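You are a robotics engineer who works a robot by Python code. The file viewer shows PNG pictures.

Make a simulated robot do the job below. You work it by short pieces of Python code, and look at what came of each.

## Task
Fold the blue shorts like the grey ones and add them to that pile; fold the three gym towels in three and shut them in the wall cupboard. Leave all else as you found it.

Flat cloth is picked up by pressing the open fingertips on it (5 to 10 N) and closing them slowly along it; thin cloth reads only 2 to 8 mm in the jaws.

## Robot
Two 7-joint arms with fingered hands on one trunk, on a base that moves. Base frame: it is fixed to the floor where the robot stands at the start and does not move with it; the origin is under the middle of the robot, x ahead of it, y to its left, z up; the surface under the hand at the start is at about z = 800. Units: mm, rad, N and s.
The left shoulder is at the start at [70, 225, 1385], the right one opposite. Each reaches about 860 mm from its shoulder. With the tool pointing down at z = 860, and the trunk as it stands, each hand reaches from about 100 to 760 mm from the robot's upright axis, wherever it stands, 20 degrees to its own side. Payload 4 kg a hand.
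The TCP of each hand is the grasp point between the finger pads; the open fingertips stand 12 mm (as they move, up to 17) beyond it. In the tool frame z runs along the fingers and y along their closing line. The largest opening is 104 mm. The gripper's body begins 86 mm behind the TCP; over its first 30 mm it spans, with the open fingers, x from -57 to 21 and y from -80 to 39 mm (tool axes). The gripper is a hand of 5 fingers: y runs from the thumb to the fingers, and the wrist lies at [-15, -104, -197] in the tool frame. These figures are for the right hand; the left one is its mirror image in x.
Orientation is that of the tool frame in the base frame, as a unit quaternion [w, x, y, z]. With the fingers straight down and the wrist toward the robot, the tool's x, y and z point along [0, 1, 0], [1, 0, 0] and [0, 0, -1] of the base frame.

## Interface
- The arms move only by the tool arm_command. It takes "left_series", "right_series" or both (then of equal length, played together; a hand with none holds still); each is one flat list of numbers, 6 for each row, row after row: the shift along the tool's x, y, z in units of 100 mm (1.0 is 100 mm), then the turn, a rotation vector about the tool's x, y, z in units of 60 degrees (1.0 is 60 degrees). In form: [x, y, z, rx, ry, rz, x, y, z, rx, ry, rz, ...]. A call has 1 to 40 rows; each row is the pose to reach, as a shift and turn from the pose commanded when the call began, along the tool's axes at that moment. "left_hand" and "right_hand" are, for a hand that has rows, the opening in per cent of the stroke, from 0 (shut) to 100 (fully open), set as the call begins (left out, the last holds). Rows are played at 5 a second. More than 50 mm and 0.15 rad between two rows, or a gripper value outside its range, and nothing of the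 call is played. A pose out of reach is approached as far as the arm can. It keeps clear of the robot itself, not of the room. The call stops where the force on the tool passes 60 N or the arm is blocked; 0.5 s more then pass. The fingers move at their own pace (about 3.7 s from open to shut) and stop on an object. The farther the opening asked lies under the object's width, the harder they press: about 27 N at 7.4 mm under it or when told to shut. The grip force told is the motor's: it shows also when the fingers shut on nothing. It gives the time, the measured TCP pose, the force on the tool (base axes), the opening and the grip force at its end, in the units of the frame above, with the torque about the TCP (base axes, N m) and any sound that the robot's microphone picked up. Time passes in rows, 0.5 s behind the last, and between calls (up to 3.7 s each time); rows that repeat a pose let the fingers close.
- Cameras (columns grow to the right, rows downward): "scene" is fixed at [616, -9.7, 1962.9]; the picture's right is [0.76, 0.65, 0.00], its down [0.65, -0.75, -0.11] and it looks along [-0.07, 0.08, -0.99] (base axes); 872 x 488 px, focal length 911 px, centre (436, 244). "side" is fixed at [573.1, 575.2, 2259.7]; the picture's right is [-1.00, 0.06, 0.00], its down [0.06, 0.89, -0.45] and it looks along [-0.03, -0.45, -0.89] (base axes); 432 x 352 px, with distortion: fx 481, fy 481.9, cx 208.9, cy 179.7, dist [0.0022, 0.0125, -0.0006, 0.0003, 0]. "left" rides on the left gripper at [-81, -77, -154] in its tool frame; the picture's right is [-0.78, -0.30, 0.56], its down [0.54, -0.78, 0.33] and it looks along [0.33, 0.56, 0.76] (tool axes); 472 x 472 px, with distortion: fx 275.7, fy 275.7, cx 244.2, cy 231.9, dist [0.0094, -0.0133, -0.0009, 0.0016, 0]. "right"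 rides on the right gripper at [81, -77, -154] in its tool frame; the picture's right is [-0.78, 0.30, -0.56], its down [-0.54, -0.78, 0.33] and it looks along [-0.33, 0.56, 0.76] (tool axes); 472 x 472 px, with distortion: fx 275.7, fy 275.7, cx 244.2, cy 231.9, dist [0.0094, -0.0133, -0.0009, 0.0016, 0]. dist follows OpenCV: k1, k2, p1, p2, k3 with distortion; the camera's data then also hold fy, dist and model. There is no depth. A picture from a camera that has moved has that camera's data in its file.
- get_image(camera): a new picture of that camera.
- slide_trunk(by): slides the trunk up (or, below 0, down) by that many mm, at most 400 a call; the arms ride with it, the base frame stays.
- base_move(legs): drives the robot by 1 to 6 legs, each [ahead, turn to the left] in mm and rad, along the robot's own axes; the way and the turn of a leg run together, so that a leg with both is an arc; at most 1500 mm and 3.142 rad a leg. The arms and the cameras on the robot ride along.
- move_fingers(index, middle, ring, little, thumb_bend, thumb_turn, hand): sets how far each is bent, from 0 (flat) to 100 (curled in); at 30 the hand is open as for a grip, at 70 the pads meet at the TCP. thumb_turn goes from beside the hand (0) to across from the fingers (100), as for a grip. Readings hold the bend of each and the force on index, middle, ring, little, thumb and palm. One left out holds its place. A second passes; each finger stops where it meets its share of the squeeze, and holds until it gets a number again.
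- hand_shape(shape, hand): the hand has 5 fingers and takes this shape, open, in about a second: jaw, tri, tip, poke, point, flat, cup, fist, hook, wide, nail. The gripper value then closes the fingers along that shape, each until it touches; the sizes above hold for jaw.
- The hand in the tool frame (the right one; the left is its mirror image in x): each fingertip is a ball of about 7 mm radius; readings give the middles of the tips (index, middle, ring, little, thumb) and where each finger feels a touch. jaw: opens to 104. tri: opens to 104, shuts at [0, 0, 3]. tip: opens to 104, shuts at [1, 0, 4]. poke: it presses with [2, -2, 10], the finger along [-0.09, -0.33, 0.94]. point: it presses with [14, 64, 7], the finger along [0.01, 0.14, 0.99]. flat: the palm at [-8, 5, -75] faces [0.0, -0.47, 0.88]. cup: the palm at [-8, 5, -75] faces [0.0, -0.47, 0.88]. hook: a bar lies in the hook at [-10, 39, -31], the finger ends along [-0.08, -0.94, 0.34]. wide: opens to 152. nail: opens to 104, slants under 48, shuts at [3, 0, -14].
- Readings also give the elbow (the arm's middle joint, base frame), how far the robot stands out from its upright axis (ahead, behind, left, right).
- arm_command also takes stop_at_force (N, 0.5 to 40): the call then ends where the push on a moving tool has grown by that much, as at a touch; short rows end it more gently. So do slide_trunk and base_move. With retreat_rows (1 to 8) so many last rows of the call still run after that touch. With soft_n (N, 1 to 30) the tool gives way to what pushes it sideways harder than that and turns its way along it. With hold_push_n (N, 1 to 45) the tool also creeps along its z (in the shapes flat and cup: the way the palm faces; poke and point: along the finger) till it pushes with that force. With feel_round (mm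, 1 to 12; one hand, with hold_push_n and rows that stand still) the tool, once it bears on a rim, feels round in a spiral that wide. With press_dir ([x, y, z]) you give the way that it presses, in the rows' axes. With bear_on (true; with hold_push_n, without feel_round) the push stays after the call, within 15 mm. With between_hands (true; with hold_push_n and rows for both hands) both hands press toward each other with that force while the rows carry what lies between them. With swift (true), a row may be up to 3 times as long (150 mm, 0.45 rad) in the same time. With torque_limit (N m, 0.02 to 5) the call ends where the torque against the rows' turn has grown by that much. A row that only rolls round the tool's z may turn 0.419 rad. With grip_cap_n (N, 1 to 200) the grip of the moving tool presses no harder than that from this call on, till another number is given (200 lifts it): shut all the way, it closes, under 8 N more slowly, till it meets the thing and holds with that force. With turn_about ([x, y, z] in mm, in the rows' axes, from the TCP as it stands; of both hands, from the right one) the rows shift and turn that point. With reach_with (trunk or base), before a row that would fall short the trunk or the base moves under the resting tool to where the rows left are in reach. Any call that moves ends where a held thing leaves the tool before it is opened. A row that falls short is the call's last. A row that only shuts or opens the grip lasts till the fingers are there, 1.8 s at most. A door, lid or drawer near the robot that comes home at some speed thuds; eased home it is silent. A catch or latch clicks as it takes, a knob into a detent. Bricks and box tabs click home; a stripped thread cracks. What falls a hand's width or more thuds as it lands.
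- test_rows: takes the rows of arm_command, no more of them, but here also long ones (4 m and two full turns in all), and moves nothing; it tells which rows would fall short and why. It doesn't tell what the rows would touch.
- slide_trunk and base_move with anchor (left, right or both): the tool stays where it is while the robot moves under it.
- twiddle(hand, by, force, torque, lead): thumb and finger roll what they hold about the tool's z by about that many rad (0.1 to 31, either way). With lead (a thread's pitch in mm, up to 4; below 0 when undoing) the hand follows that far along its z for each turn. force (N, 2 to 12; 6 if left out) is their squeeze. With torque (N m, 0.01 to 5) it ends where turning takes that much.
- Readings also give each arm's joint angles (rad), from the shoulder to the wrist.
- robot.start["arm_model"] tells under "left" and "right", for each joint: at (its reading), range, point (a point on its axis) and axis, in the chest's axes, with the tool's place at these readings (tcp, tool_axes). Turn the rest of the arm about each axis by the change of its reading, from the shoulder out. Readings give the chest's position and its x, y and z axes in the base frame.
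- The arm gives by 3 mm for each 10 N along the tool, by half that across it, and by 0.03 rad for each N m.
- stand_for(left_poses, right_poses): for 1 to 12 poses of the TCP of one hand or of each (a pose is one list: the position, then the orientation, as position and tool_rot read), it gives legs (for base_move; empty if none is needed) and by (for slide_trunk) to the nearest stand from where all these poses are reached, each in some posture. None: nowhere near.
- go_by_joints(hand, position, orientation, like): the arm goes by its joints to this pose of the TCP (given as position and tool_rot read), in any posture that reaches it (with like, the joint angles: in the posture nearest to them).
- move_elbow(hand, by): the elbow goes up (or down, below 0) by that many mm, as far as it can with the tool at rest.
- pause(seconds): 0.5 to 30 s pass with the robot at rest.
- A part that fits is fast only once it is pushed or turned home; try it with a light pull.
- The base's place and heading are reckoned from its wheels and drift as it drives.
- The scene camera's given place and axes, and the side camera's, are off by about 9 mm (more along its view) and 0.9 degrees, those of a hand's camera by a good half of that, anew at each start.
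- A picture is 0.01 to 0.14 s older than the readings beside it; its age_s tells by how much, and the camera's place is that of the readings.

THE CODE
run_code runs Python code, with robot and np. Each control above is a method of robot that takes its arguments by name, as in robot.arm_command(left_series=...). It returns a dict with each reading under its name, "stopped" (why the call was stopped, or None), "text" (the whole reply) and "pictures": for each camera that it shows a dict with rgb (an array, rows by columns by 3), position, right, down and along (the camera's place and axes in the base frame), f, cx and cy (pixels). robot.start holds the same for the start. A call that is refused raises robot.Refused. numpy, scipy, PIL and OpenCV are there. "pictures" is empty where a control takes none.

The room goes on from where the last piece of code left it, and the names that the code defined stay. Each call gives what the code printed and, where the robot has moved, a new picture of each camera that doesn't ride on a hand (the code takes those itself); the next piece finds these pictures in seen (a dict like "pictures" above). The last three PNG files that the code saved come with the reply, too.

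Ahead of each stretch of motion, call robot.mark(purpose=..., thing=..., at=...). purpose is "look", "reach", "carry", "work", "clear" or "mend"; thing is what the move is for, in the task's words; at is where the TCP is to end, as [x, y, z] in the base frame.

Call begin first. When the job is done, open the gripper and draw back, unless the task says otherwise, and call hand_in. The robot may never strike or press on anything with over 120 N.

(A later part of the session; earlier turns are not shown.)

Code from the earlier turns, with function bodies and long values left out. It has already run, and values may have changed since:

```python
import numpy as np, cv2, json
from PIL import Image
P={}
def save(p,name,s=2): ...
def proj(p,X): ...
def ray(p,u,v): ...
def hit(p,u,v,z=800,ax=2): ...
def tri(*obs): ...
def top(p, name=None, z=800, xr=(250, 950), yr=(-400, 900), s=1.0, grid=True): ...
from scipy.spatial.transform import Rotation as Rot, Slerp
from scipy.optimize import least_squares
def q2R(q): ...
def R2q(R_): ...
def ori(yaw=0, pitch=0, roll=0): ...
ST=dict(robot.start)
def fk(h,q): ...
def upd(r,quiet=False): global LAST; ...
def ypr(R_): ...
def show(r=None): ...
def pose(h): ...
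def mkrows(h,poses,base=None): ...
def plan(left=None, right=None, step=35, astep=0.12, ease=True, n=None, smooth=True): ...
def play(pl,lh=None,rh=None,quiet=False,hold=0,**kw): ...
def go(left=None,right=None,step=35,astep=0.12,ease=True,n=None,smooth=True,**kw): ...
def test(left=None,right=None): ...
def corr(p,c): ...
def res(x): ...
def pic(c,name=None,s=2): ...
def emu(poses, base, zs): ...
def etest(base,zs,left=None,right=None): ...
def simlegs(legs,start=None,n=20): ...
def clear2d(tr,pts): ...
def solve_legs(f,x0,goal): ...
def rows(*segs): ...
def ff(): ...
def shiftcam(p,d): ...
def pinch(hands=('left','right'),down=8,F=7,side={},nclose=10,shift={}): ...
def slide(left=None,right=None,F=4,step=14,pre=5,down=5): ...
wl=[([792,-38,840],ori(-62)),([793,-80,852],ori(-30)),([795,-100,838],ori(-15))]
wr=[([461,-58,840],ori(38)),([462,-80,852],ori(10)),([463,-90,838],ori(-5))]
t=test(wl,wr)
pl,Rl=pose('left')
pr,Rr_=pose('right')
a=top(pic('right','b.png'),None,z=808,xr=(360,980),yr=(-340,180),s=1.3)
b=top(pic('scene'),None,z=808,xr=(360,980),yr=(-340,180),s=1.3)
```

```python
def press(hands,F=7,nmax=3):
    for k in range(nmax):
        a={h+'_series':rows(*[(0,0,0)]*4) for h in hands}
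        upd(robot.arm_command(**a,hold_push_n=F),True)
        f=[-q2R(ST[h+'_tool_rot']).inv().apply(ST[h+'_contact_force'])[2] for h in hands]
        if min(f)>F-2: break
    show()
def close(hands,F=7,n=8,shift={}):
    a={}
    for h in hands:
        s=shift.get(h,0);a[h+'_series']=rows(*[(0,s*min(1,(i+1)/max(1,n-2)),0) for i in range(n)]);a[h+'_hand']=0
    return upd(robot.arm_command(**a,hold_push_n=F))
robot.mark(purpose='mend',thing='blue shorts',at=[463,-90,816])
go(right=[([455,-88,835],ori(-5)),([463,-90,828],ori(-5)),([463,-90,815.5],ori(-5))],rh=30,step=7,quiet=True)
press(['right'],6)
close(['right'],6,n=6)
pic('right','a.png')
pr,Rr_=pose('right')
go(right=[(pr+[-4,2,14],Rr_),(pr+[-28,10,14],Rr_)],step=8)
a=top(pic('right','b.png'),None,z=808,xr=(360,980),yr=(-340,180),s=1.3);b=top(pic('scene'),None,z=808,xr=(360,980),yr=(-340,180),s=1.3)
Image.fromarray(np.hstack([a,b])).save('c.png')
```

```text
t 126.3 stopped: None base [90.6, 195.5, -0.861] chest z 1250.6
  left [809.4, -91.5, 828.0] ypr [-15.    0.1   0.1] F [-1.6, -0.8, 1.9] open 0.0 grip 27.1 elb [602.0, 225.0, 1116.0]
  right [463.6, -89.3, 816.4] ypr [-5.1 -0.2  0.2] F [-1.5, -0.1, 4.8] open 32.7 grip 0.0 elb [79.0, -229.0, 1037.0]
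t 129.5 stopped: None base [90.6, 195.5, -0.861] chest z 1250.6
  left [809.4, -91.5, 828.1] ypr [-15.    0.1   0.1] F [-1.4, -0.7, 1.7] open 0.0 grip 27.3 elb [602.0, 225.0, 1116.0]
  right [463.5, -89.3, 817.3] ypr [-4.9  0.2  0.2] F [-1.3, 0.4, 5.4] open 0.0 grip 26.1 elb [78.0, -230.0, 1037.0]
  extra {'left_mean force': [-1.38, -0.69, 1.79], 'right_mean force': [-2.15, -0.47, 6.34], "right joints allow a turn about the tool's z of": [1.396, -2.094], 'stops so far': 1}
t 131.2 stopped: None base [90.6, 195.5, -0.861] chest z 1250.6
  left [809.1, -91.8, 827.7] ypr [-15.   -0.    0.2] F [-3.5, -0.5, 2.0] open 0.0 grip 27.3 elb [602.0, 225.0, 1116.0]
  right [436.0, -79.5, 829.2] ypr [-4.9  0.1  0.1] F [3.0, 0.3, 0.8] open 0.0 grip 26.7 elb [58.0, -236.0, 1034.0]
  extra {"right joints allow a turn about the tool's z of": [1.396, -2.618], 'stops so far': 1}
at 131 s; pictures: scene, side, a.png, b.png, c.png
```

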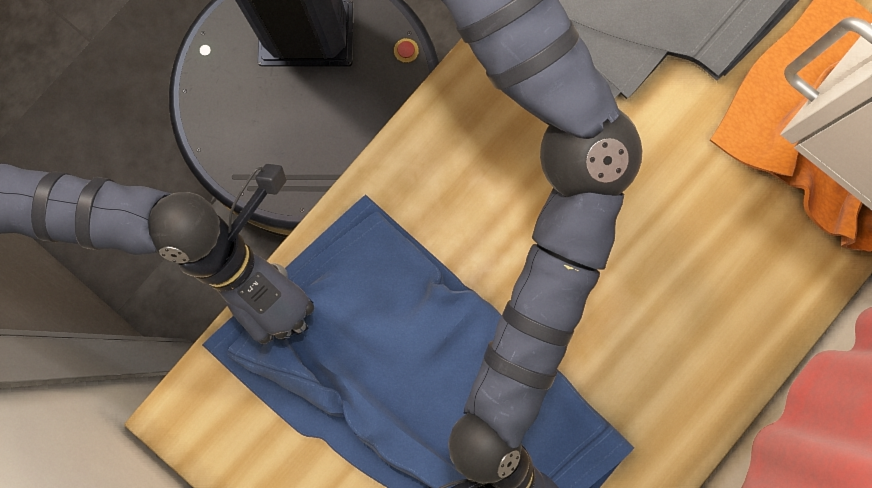

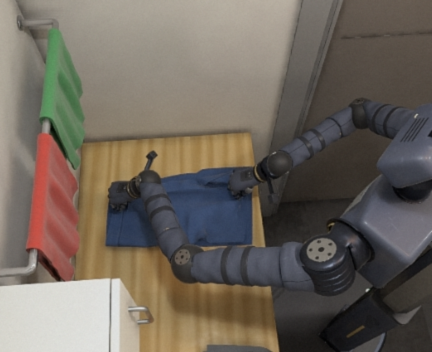

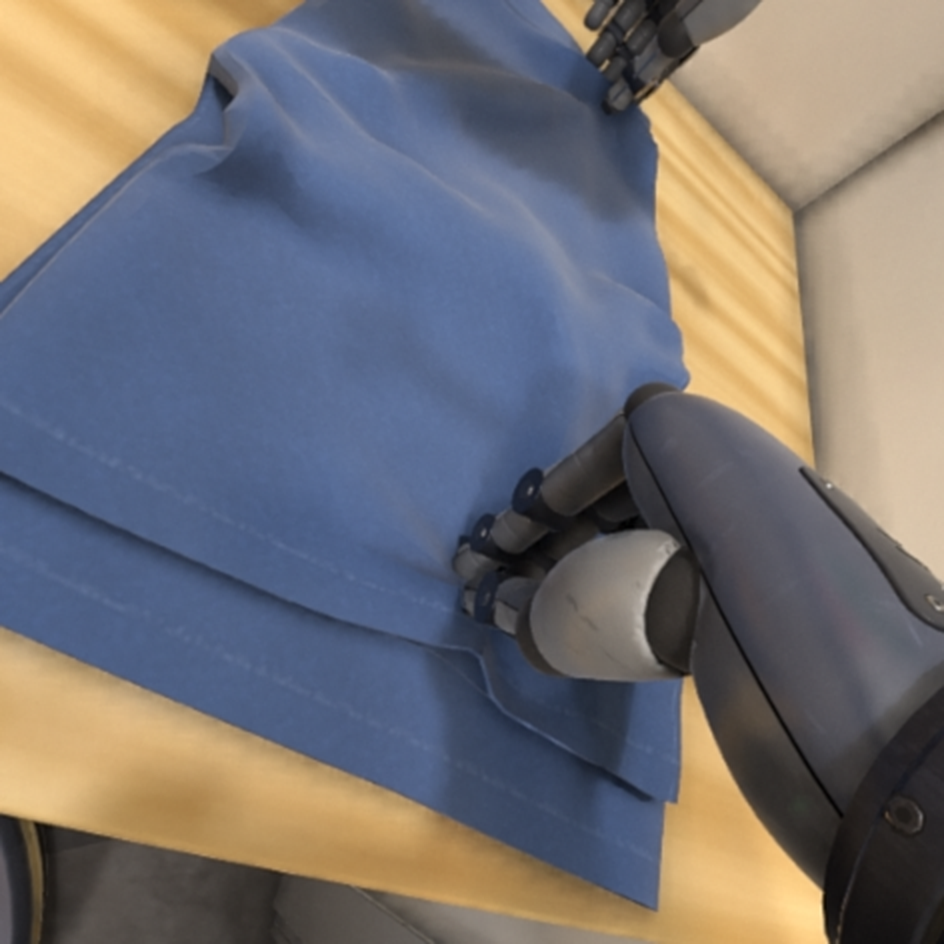

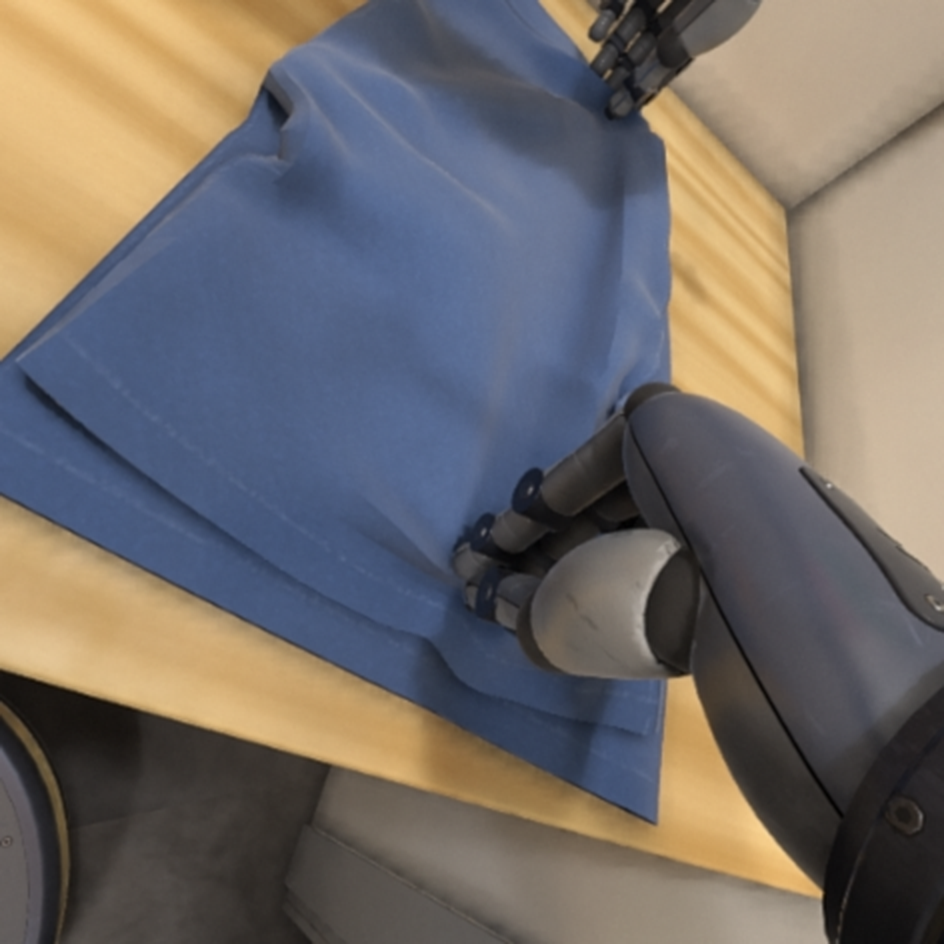

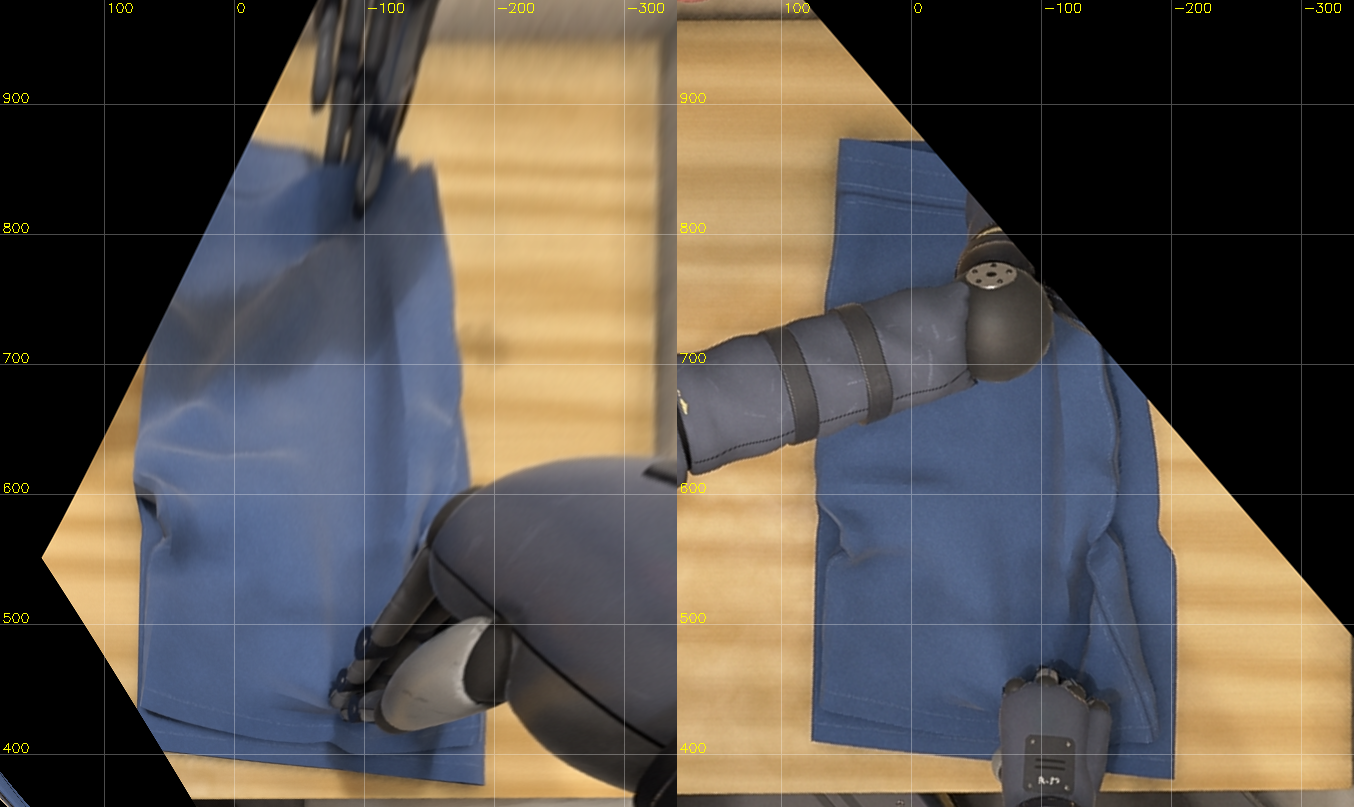

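```python
robot.mark(purpose='clear',thing='blue shorts',at=[440,-110,900])
go(left=[([808,-104,828],ori(-15))],right=[([432,-100,826],ori(-5))],step=8,quiet=True)
go(left=[([808,-104,830],ori(-15))],right=[([432,-100,828],ori(-5))],n=5,lh=35,rh=35,quiet=True)
go(left=[([800,-95,870],ori(-15)),([740,20,920],ori(-15))],right=[([432,-100,870],ori(-5)),([430,-150,920],ori(-5))],step=30)
a=top(pic('right','b.png'),None,z=808,xr=(360,980),yr=(-340,180),s=1.3);b=top(pic('scene'),None,z=808,xr=(360,980),yr=(-340,180),s=1.3)
Image.fromarray(np.hstack([a,b])).save('c.png');pic('left','a.png')
```

```text
t 136.2 stopped: None base [90.6, 195.5, -0.862] chest z 1250.9
  left [739.6, 20.4, 919.9] ypr [-15.    0.2   0.1] F [-1.0, 0.6, -1.3] open 36.5 grip 0.0 elb [617.0, 367.0, 1168.0]
  right [429.9, -149.6, 921.3] ypr [-4.9  0.  -0.5] F [-0.6, 0.6, 0.8] open 37.2 grip 0.1 elb [43.0, -281.0, 1088.0]
  extra {"left joints allow a turn about the tool's z of": [3.665, -2.094], "right joints allow a turn about the tool's z of": [1.222, -3.316], 'stops so far': 1}
at 136 s; pictures: scene, side, b.png, c.png, a.png
```

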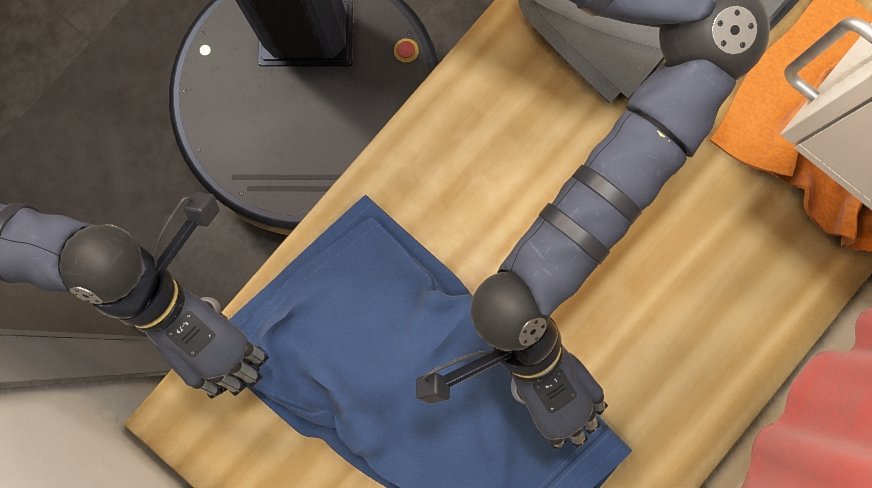

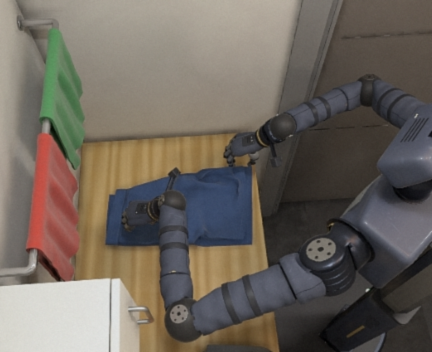

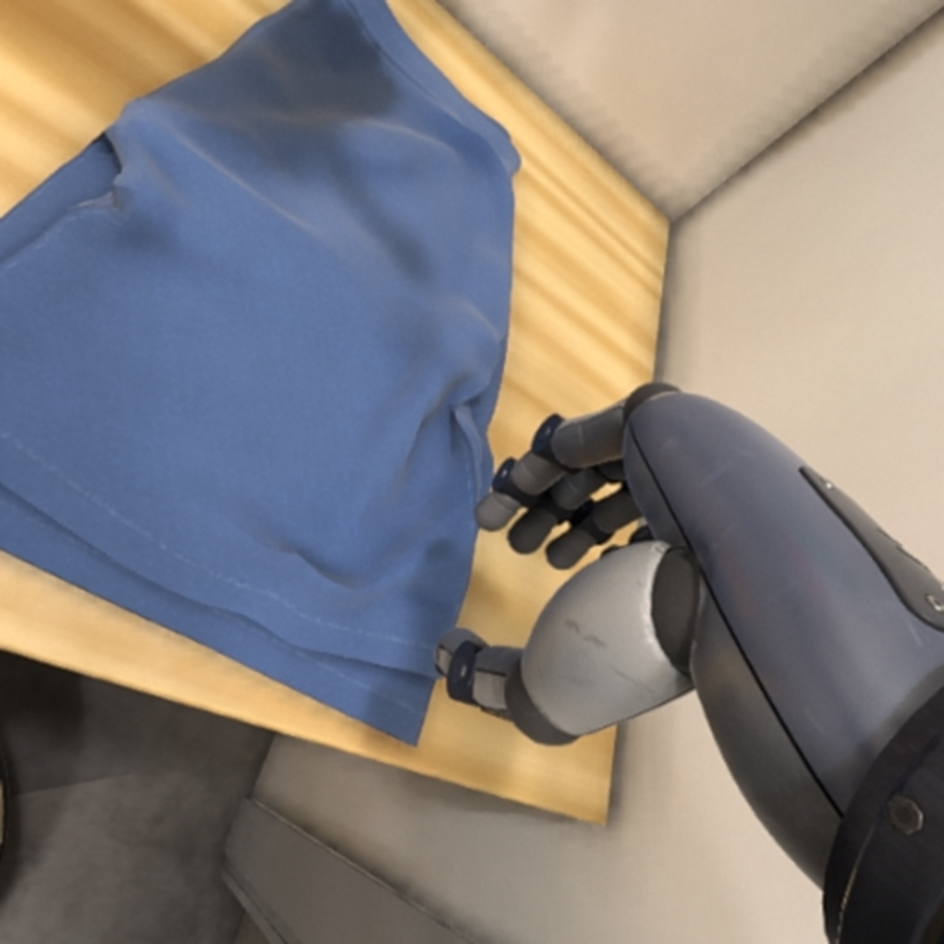

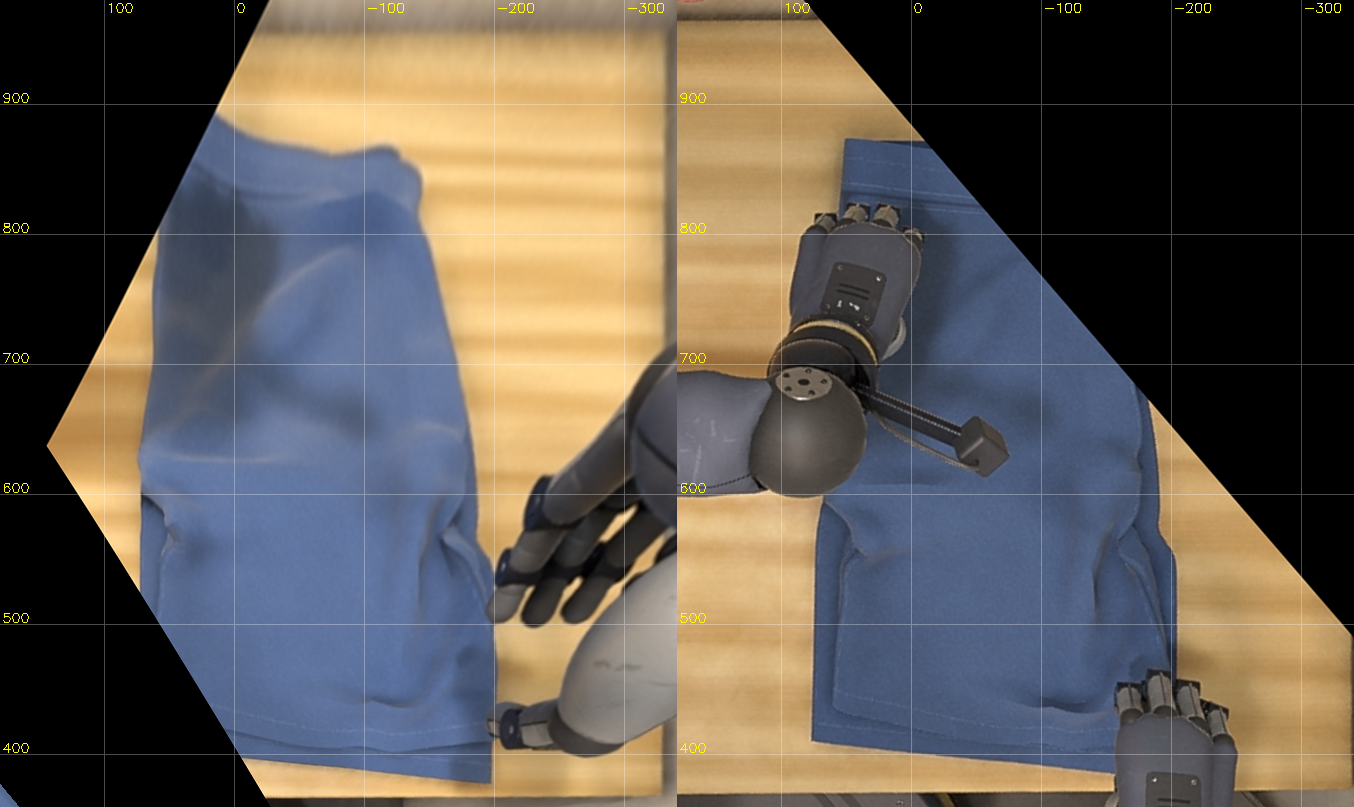

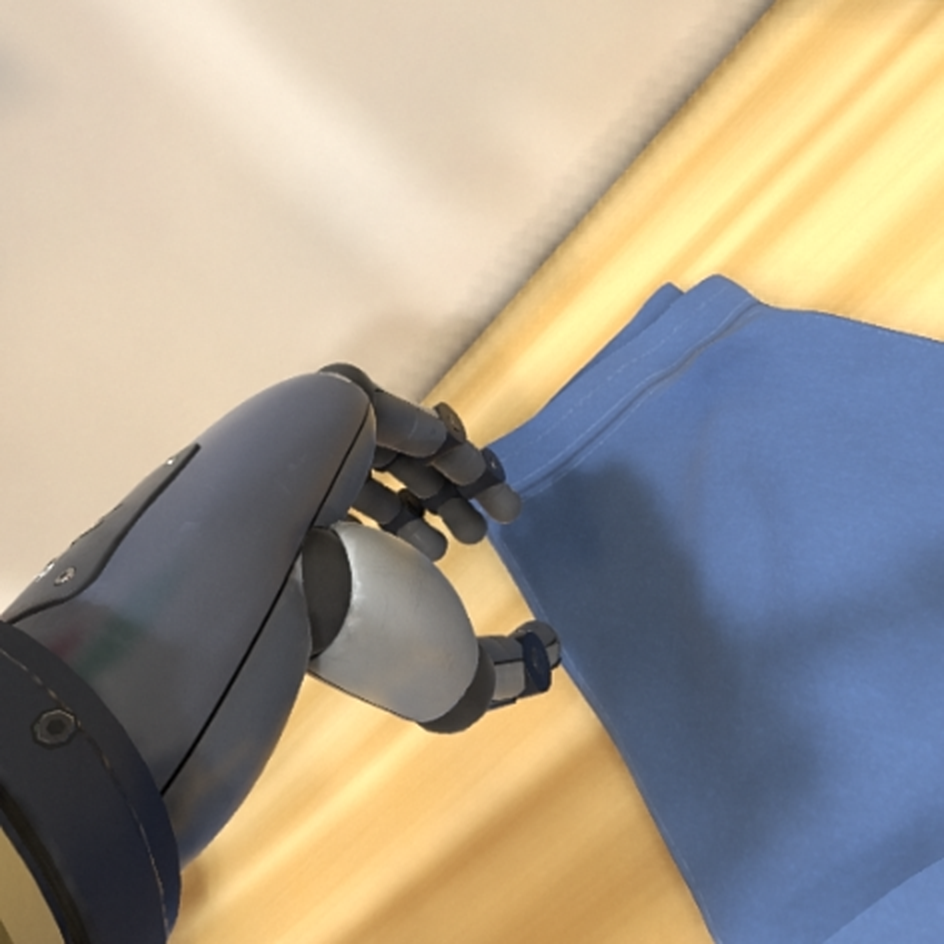

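```python
def ride(p,b0,b1):
    d=Rot.from_euler('z',b1[2]-b0[2]).apply([p[0]-b0[0],p[1]-b0[1],0]);return np.array([b1[0]+d[0],b1[1]+d[1]])
b0=ST['robot x, y, heading']
s=least_squares(lambda x:[ride((432,60),b0,simlegs([x])[-1])[0]-335,ride((410,-197),b0,simlegs([x])[-1])[0]-335],[-130,.08])
b1=simlegs([s.x])[-1];print(s.x,b1,np.degrees(b1[2]),ride((432,60),b0,b1),ride((410,-197),b0,b1))
B=(b1[0],b1[1],np.degrees(b1[2]))
test(left=[([560,25,860],ori(-25)),([560,25,816],ori(-25))],right=[([535,-150,860],ori(10)),([535,-150,816],ori(10))])
for zs in(1250,1320):
  for pit in (65,80):
    print(zs,pit)
    etest(B,zs,left=[([440,200,880],ori(-20,20)),([330,200,850],ori(-15,50)),([320,195,785],ori(-12,pit)),([380,190,785],ori(-12,pit)),([420,190,900],ori(-12,pit))],
     right=[([440,0,880],ori(10,20)),([330,-10,850],ori(10,50)),([320,-15,785],ori(8,pit)),([380,-10,785],ori(8,pit)),([420,-10,900],ori(8,pit))])
```

```text
[-1.57229495e+02  8.53949306e-02] [-16.71291667 310.34803138  -0.77660507] -44.49619282599695 [335.         204.46019332] [335.         -53.47972216]
every row is in reach
1250 65
every row is in reach
1250 80
every row is in reach
1320 65
every row is in reach
1320 80
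right hand would fall short: row 3, 4, 5 (row 3: the arm is stretched; short by 12.0 mm and 0.087 rad; another posture of the arm reaches the last pose; with reach_with the robot looks for a place from which the rows are in reach)
at 136 s; pictures: scene, side
```

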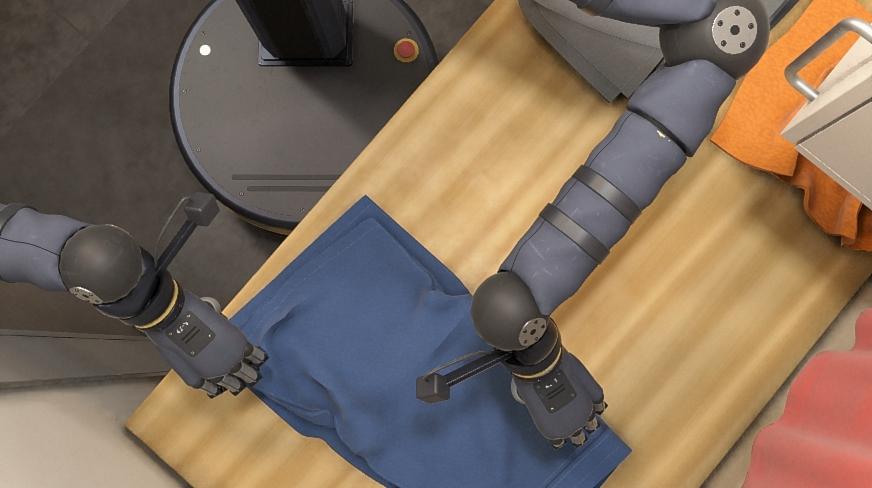

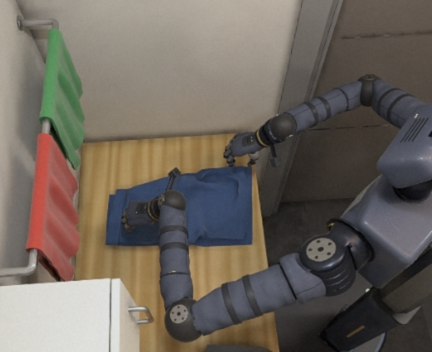

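```python
robot.mark(purpose='carry',thing='blue shorts',at=[435,95,816])
go(left=[([735,8,850],ori(-15)),([735,5,816],ori(-15))],right=[([520,-70,860],ori(10)),([528,-60,816],ori(10))],lh=70,rh=55,step=25)
upd(robot.base_move(legs=[[-160,0.085]]))
a=top(pic('right','b.png'),None,z=808,xr=(260,900),yr=(-200,320),s=1.3);b=top(pic('scene'),None,z=808,xr=(260,900),yr=(-200,320),s=1.3)
Image.fromarray(np.hstack([a,b])).save('c.png')
```

```text
t 139.1 stopped: None base [90.6, 195.5, -0.862] chest z 1250.3
  left [734.3, 4.7, 816.9] ypr [-15.   -0.1  -0.3] F [1.2, -1.3, 0.9] open 73.2 grip 0.0 elb [608.0, 336.0, 1124.0]
  right [527.9, -59.2, 816.7] ypr [9.8 0.1 0.4] F [-0.7, -2.1, 3.9] open 59.5 grip 0.9 elb [139.0, -203.0, 1052.0]
  extra {"left joints allow a turn about the tool's z of": [0.873, -2.094], "right joints allow a turn about the tool's z of": [1.047, -1.222], 'stops so far': 1}
t 141.1 stopped: None base [-21.1, 312.3, -0.782] chest z 1250.3
  left [638.4, 178.8, 816.8] ypr [-10.   -0.2  -0.3] F [0.1, -0.4, 1.6] open 72.8 grip 0.0 elb [484.0, 498.0, 1124.0]
  right [437.7, 97.4, 816.5] ypr [14.7  0.2  0.5] F [-0.2, 0.1, 2.6] open 39.0 grip 1.1 elb [63.0, -80.0, 1052.0]
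  extra {'stops so far': 1}
at 142 s; pictures: scene, side, b.png, c.png
```

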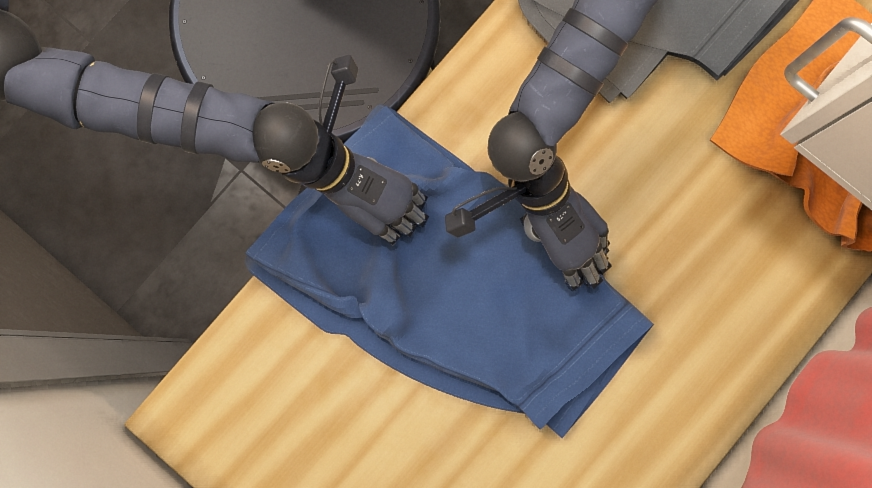

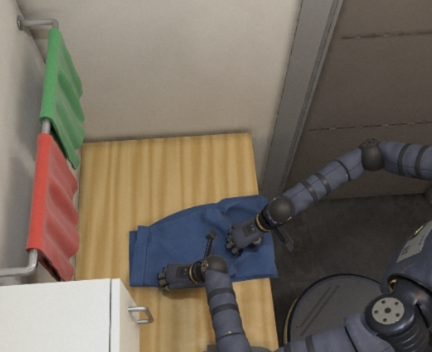

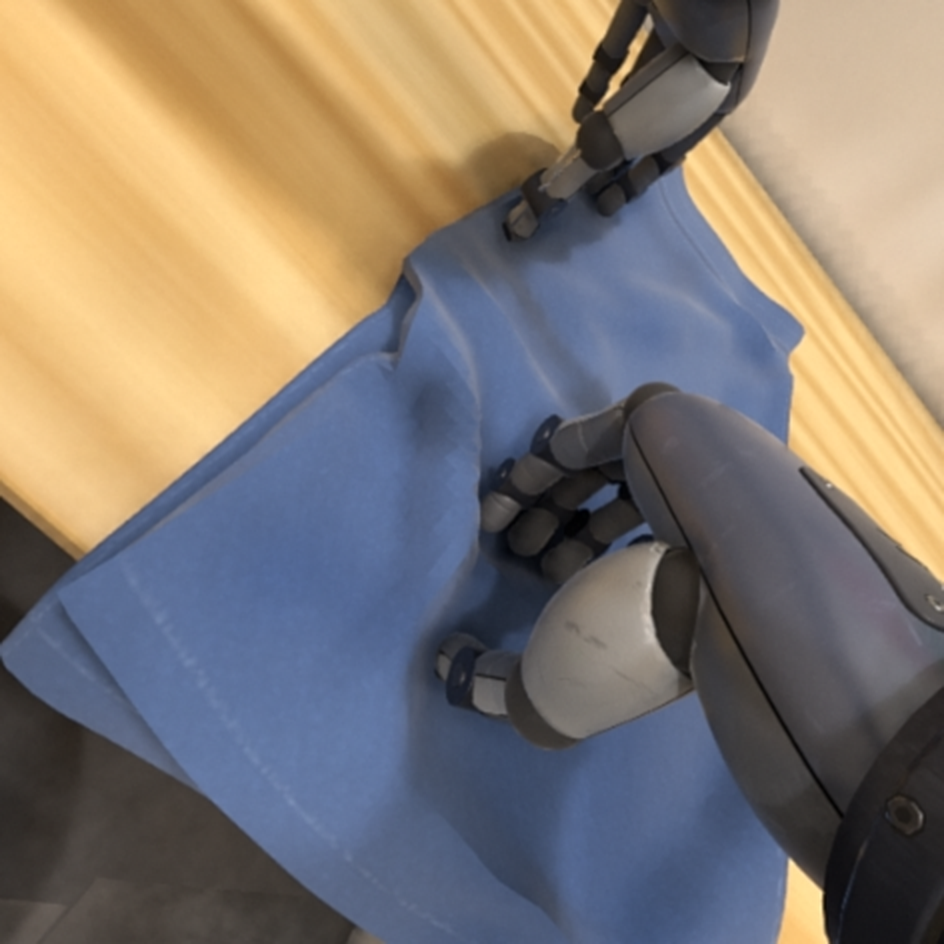

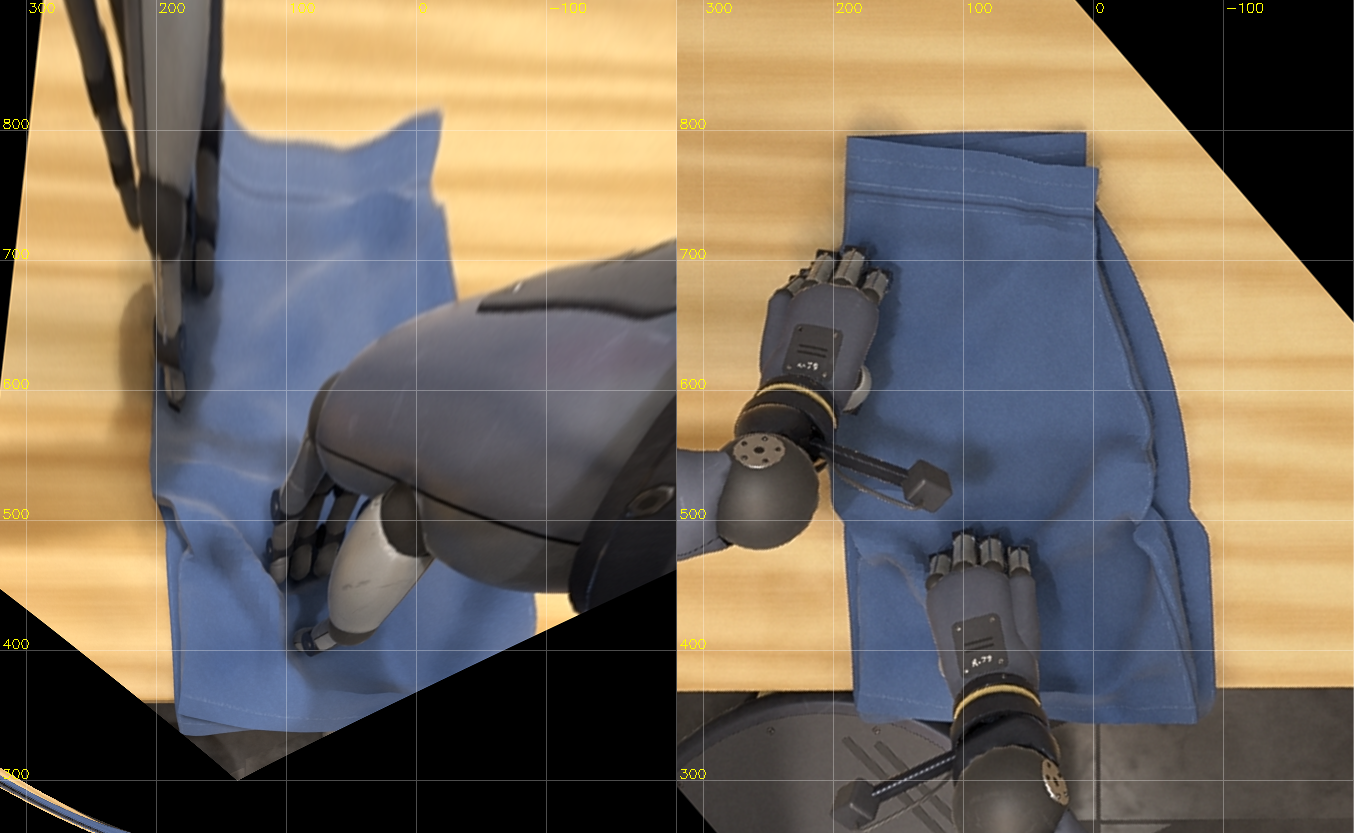

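```python
robot.mark(purpose='reach',thing='blue shorts',at=[290,160,790])
wl=[([630,180,860],ori(-10)),([450,178,885],ori(-14,25)),([320,172,860],ori(-14,55)),([290,170,795],ori(-14,75))]
wr=[([432,95,860],ori(15)),([380,-10,885],ori(10,25)),([310,-55,860],ori(8,55)),([290,-58,795],ori(8,75))]
t=test(wl,wr)
if 'every row' in t['text']: go(left=wl,right=wr,lh=100,rh=100)
pic('left','a.png');pic('right','b.png')
```

```text
every row is in reach
t 145.2 stopped: None base [-21.1, 312.3, -0.782] chest z 1250.1
  left [289.5, 169.6, 794.4] ypr [-14.   75.1  -0.2] F [3.1, 0.8, 3.1] open 97.3 grip 0.1 elb [213.0, 455.0, 922.0]
  right [290.1, -57.7, 795.0] ypr [ 8.1 75.2 -0.2] F [2.2, -1.6, 2.8] open 103.5 grip 0.0 elb [-144.0, -46.0, 956.0]
  extra {"left joints allow a turn about the tool's z of": [4.538, -0.873], "right joints allow a turn about the tool's z of": [1.571, -2.618], 'stops so far': 1}
at 146 s; pictures: scene, side, a.png, b.png
```

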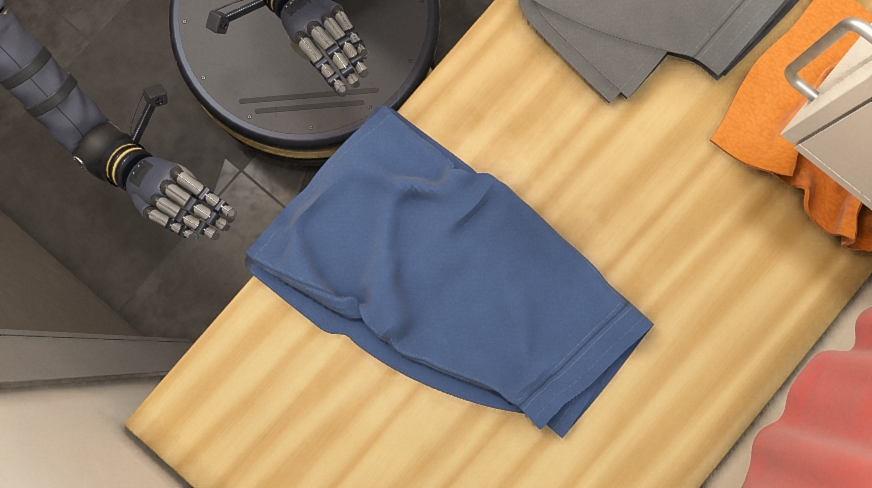

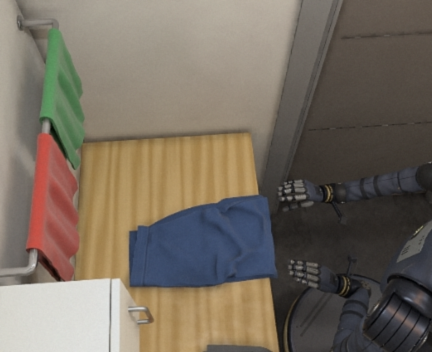

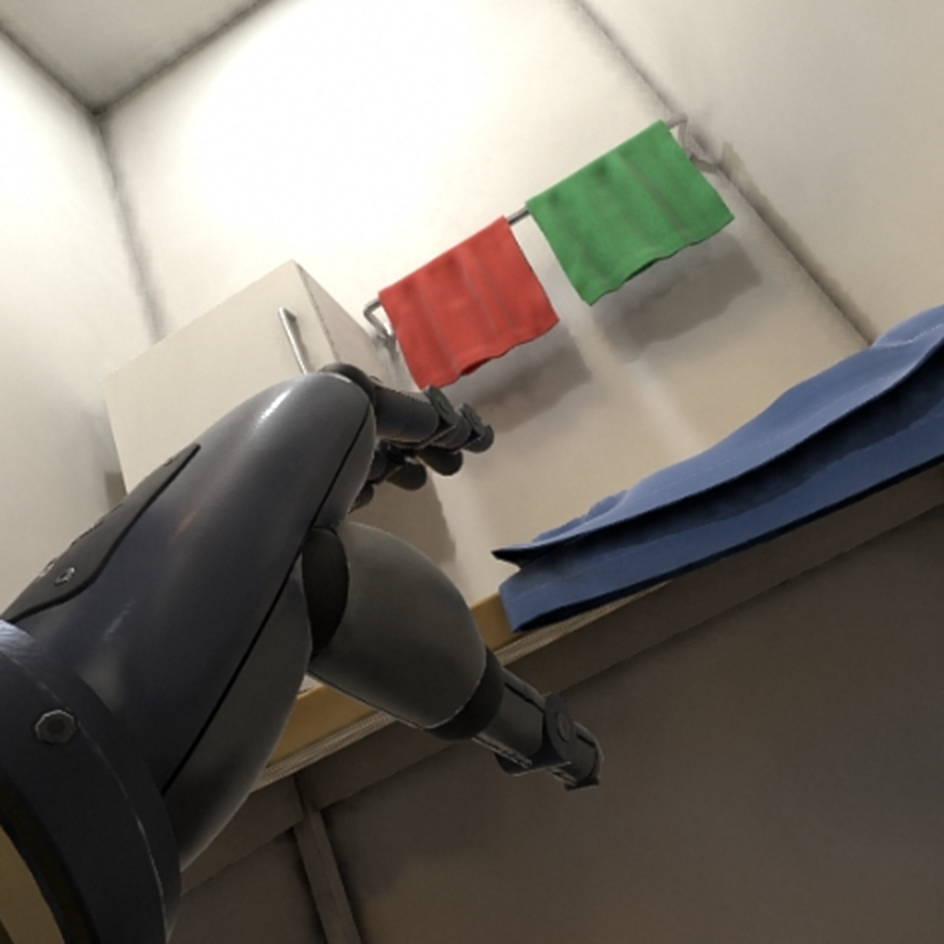

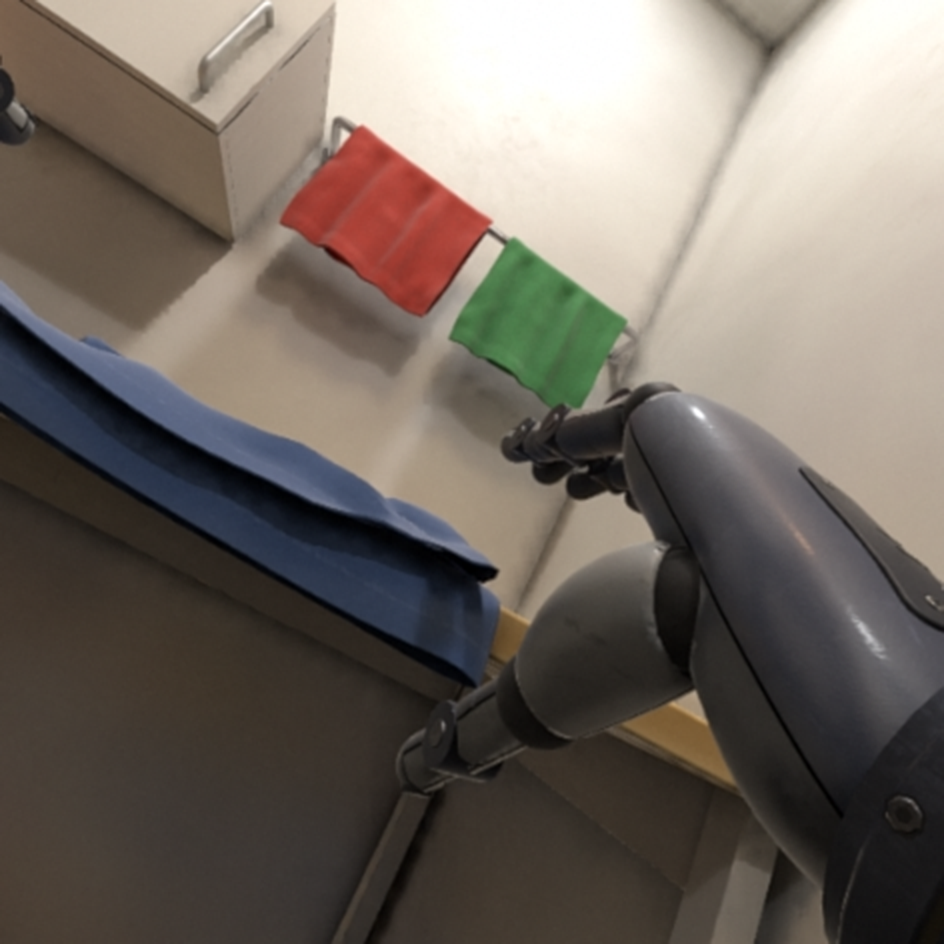

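```python
Lh,Rh=P['left'],P['right'];LH0,RH0=Lh,Rh;Sx=shiftcam(pic('scene'),(-4,5,0));Dx=shiftcam(pic('side'),(-4,5,0))
print('upL',tri((Lh,246,276),(Sx,385,106)),'loL',hit(Lh,256.5,315.5,189,1))
print('upR',tri((Rh,248.5,285),(Sx,246,255)),'loR',hit(Rh,238,342,-87,1))
print('edge top/bottom L',hit(Lh,235,303.5,800),hit(Lh,245,324,366,0),' R',hit(Rh,264,311,800),hit(Rh,252,331,366,0))
for n,a,b in[('red TL',(379,292),(361,125)),('red TR',(503,216),(492,222)),('red BR',(558,321),(424,316)),('grn TL',(526,202),(513,238)),('grn TR',(662,121),(628,320)),('grn BL',(590,305),(449,338)),('handle top',(281,311),(268,5)),('door top R',(293,260),(336,0))]:
    print(n,tri((Lh,a[0]/2,a[1]/2),(Rh,b[0]/2,b[1]/2)))
print('red BL',hit(Rh,140,110.5,880,0),'grn BR',hit(Lh,367,109,880,0))
print('door TL',hit(Lh,52,190,718,0),'door BR',hit(Rh,109,64,718,0),'back BR',hit(Rh,116,120,965,0),'handle low',hit(Rh,101,33,690,0))
save(Lh['rgb'][40:210,170:380],'a.png',5);save(Rh['rgb'][50:215,130:330],'b.png',5)
```

```text
upL (array([351.2, 183.5, 813.2]), [1.5, 1.5]) loL [351.9 189.  777.8]
upR (array([342.4, -76.8, 805.2]), [0.4, 0.4]) loR [333.5 -87.  758.5]
edge top/bottom L [383.9 211.  800. ] [366.  205.4 776.7]  R [ 401.3 -126.6  800. ] [ 366.  -108.1  773. ]
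red TL (array([ 868.8,  263.3, 1410.1]), [0.9, 0.9])
red TR (array([ 899. ,   15.1, 1433.4]), [0.9, 0.9])
red BR (array([ 913. ,   27.8, 1212.6]), [2.8, 2.8])
grn TL (array([ 896.6,  -29.5, 1430.5]), [0.7, 0.7])
grn TR (array([ 885.4, -278.7, 1419.2]), [4.1, 4.1])
grn BL (array([ 892.6,  -23.6, 1195. ]), [1.1, 1.1])
handle top (array([ 708.8,  375.6, 1337.3]), [1.1, 1.1])
door top R (array([ 734. ,  338.1, 1434.5]), [3.2, 3.2])
red BL [ 880.   270.5 1195.7] grn BR [ 880.  -263.2 1190.2]
door TL [ 718.   688.8 1416.3] door BR [ 718.   326.8 1160. ] back BR [ 965.   336.2 1169. ] handle low [ 690.   366.4 1196. ]
at 148 s; pictures: a.png, b.png
```

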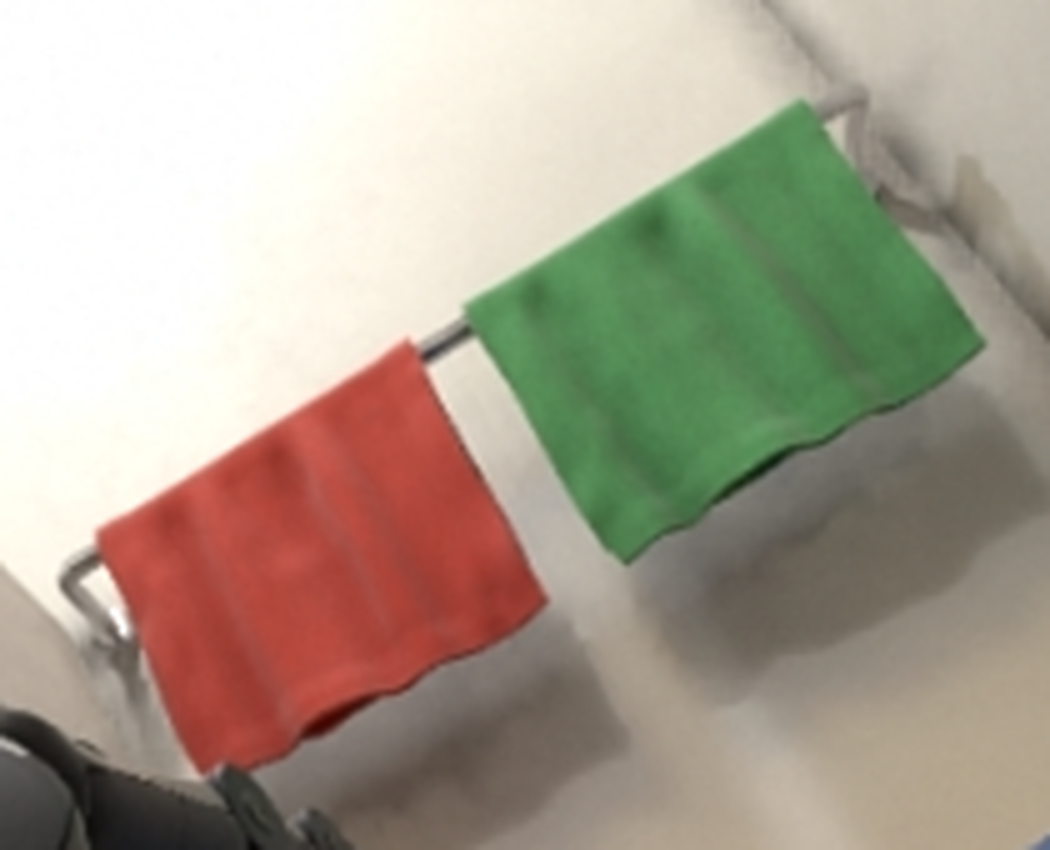

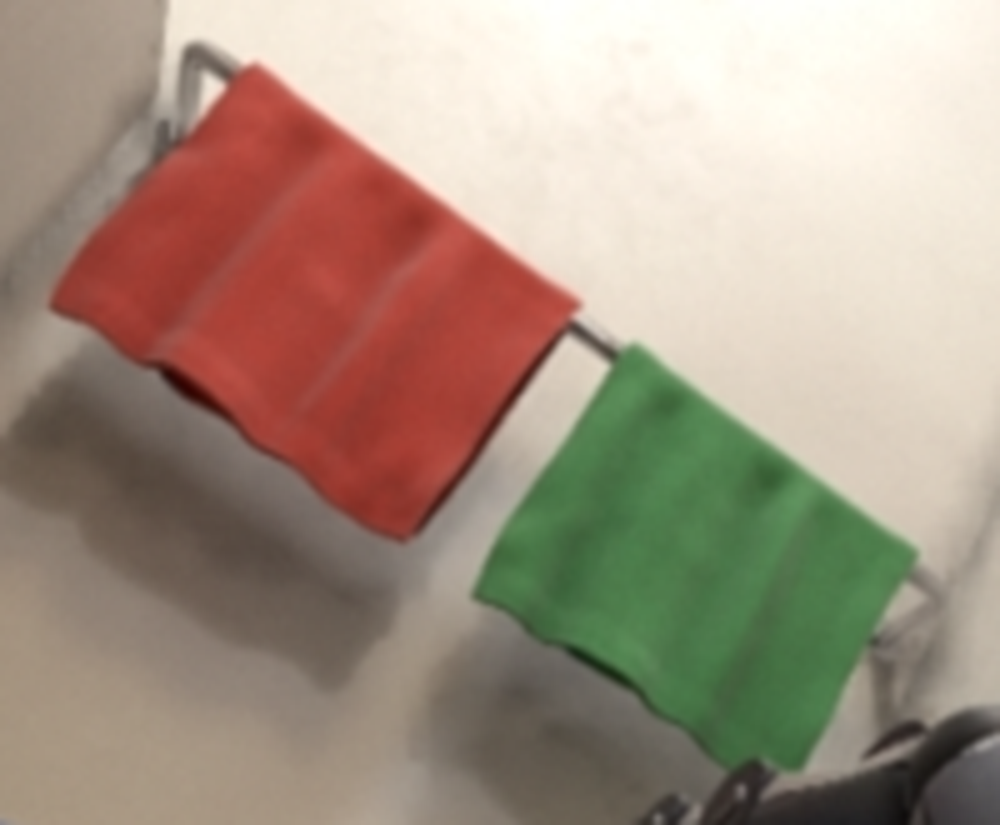

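```python
Ol,Or=ori(-10,78),ori(6,78)
robot.mark(purpose='reach',thing='blue shorts',at=[368,160,782])
wl=[([330,163,792],Ol),([368,160,792],Ol)];wr=[([330,-52,790],Or),([368,-50,790],Or)]
t=test(wl+[([368,160,781],Ol)],wr+[([368,-50,781],Or)])
if 'every row' in t['text']:
    go(left=wl,right=wr,step=22,quiet=True)
    go(left=[([368,160,783],Ol)],right=[([368,-50,783],Or)],n=9,lh=46,rh=46)
pic('left','a.png');pic('right','b.png');top(pic('scene'),'c.png',z=808,xr=(260,560),yr=(-150,270),s=2.5)
```

```text
every row is in reach
t 153.3 stopped: None base [-21.0, 312.3, -0.78] chest z 1250.3
  left [367.1, 160.4, 784.1] ypr [-10.3  77.7   0. ] F [0.3, -0.8, 5.6] open 48.1 grip 0.1 elb [213.0, 447.0, 921.0]
  right [368.4, -50.3, 787.1] ypr [ 5.9 78.6 -0. ] F [0.2, -0.7, 10.4] open 28.7 grip 0.0 elb [-35.0, -15.0, 956.0]
  extra {"left joints allow a turn about the tool's z of": [4.887, -0.873], "right joints allow a turn about the tool's z of": [1.571, -2.618], 'stops so far': 1}
at 153 s; pictures: scene, side, a.png, b.png, c.png
```

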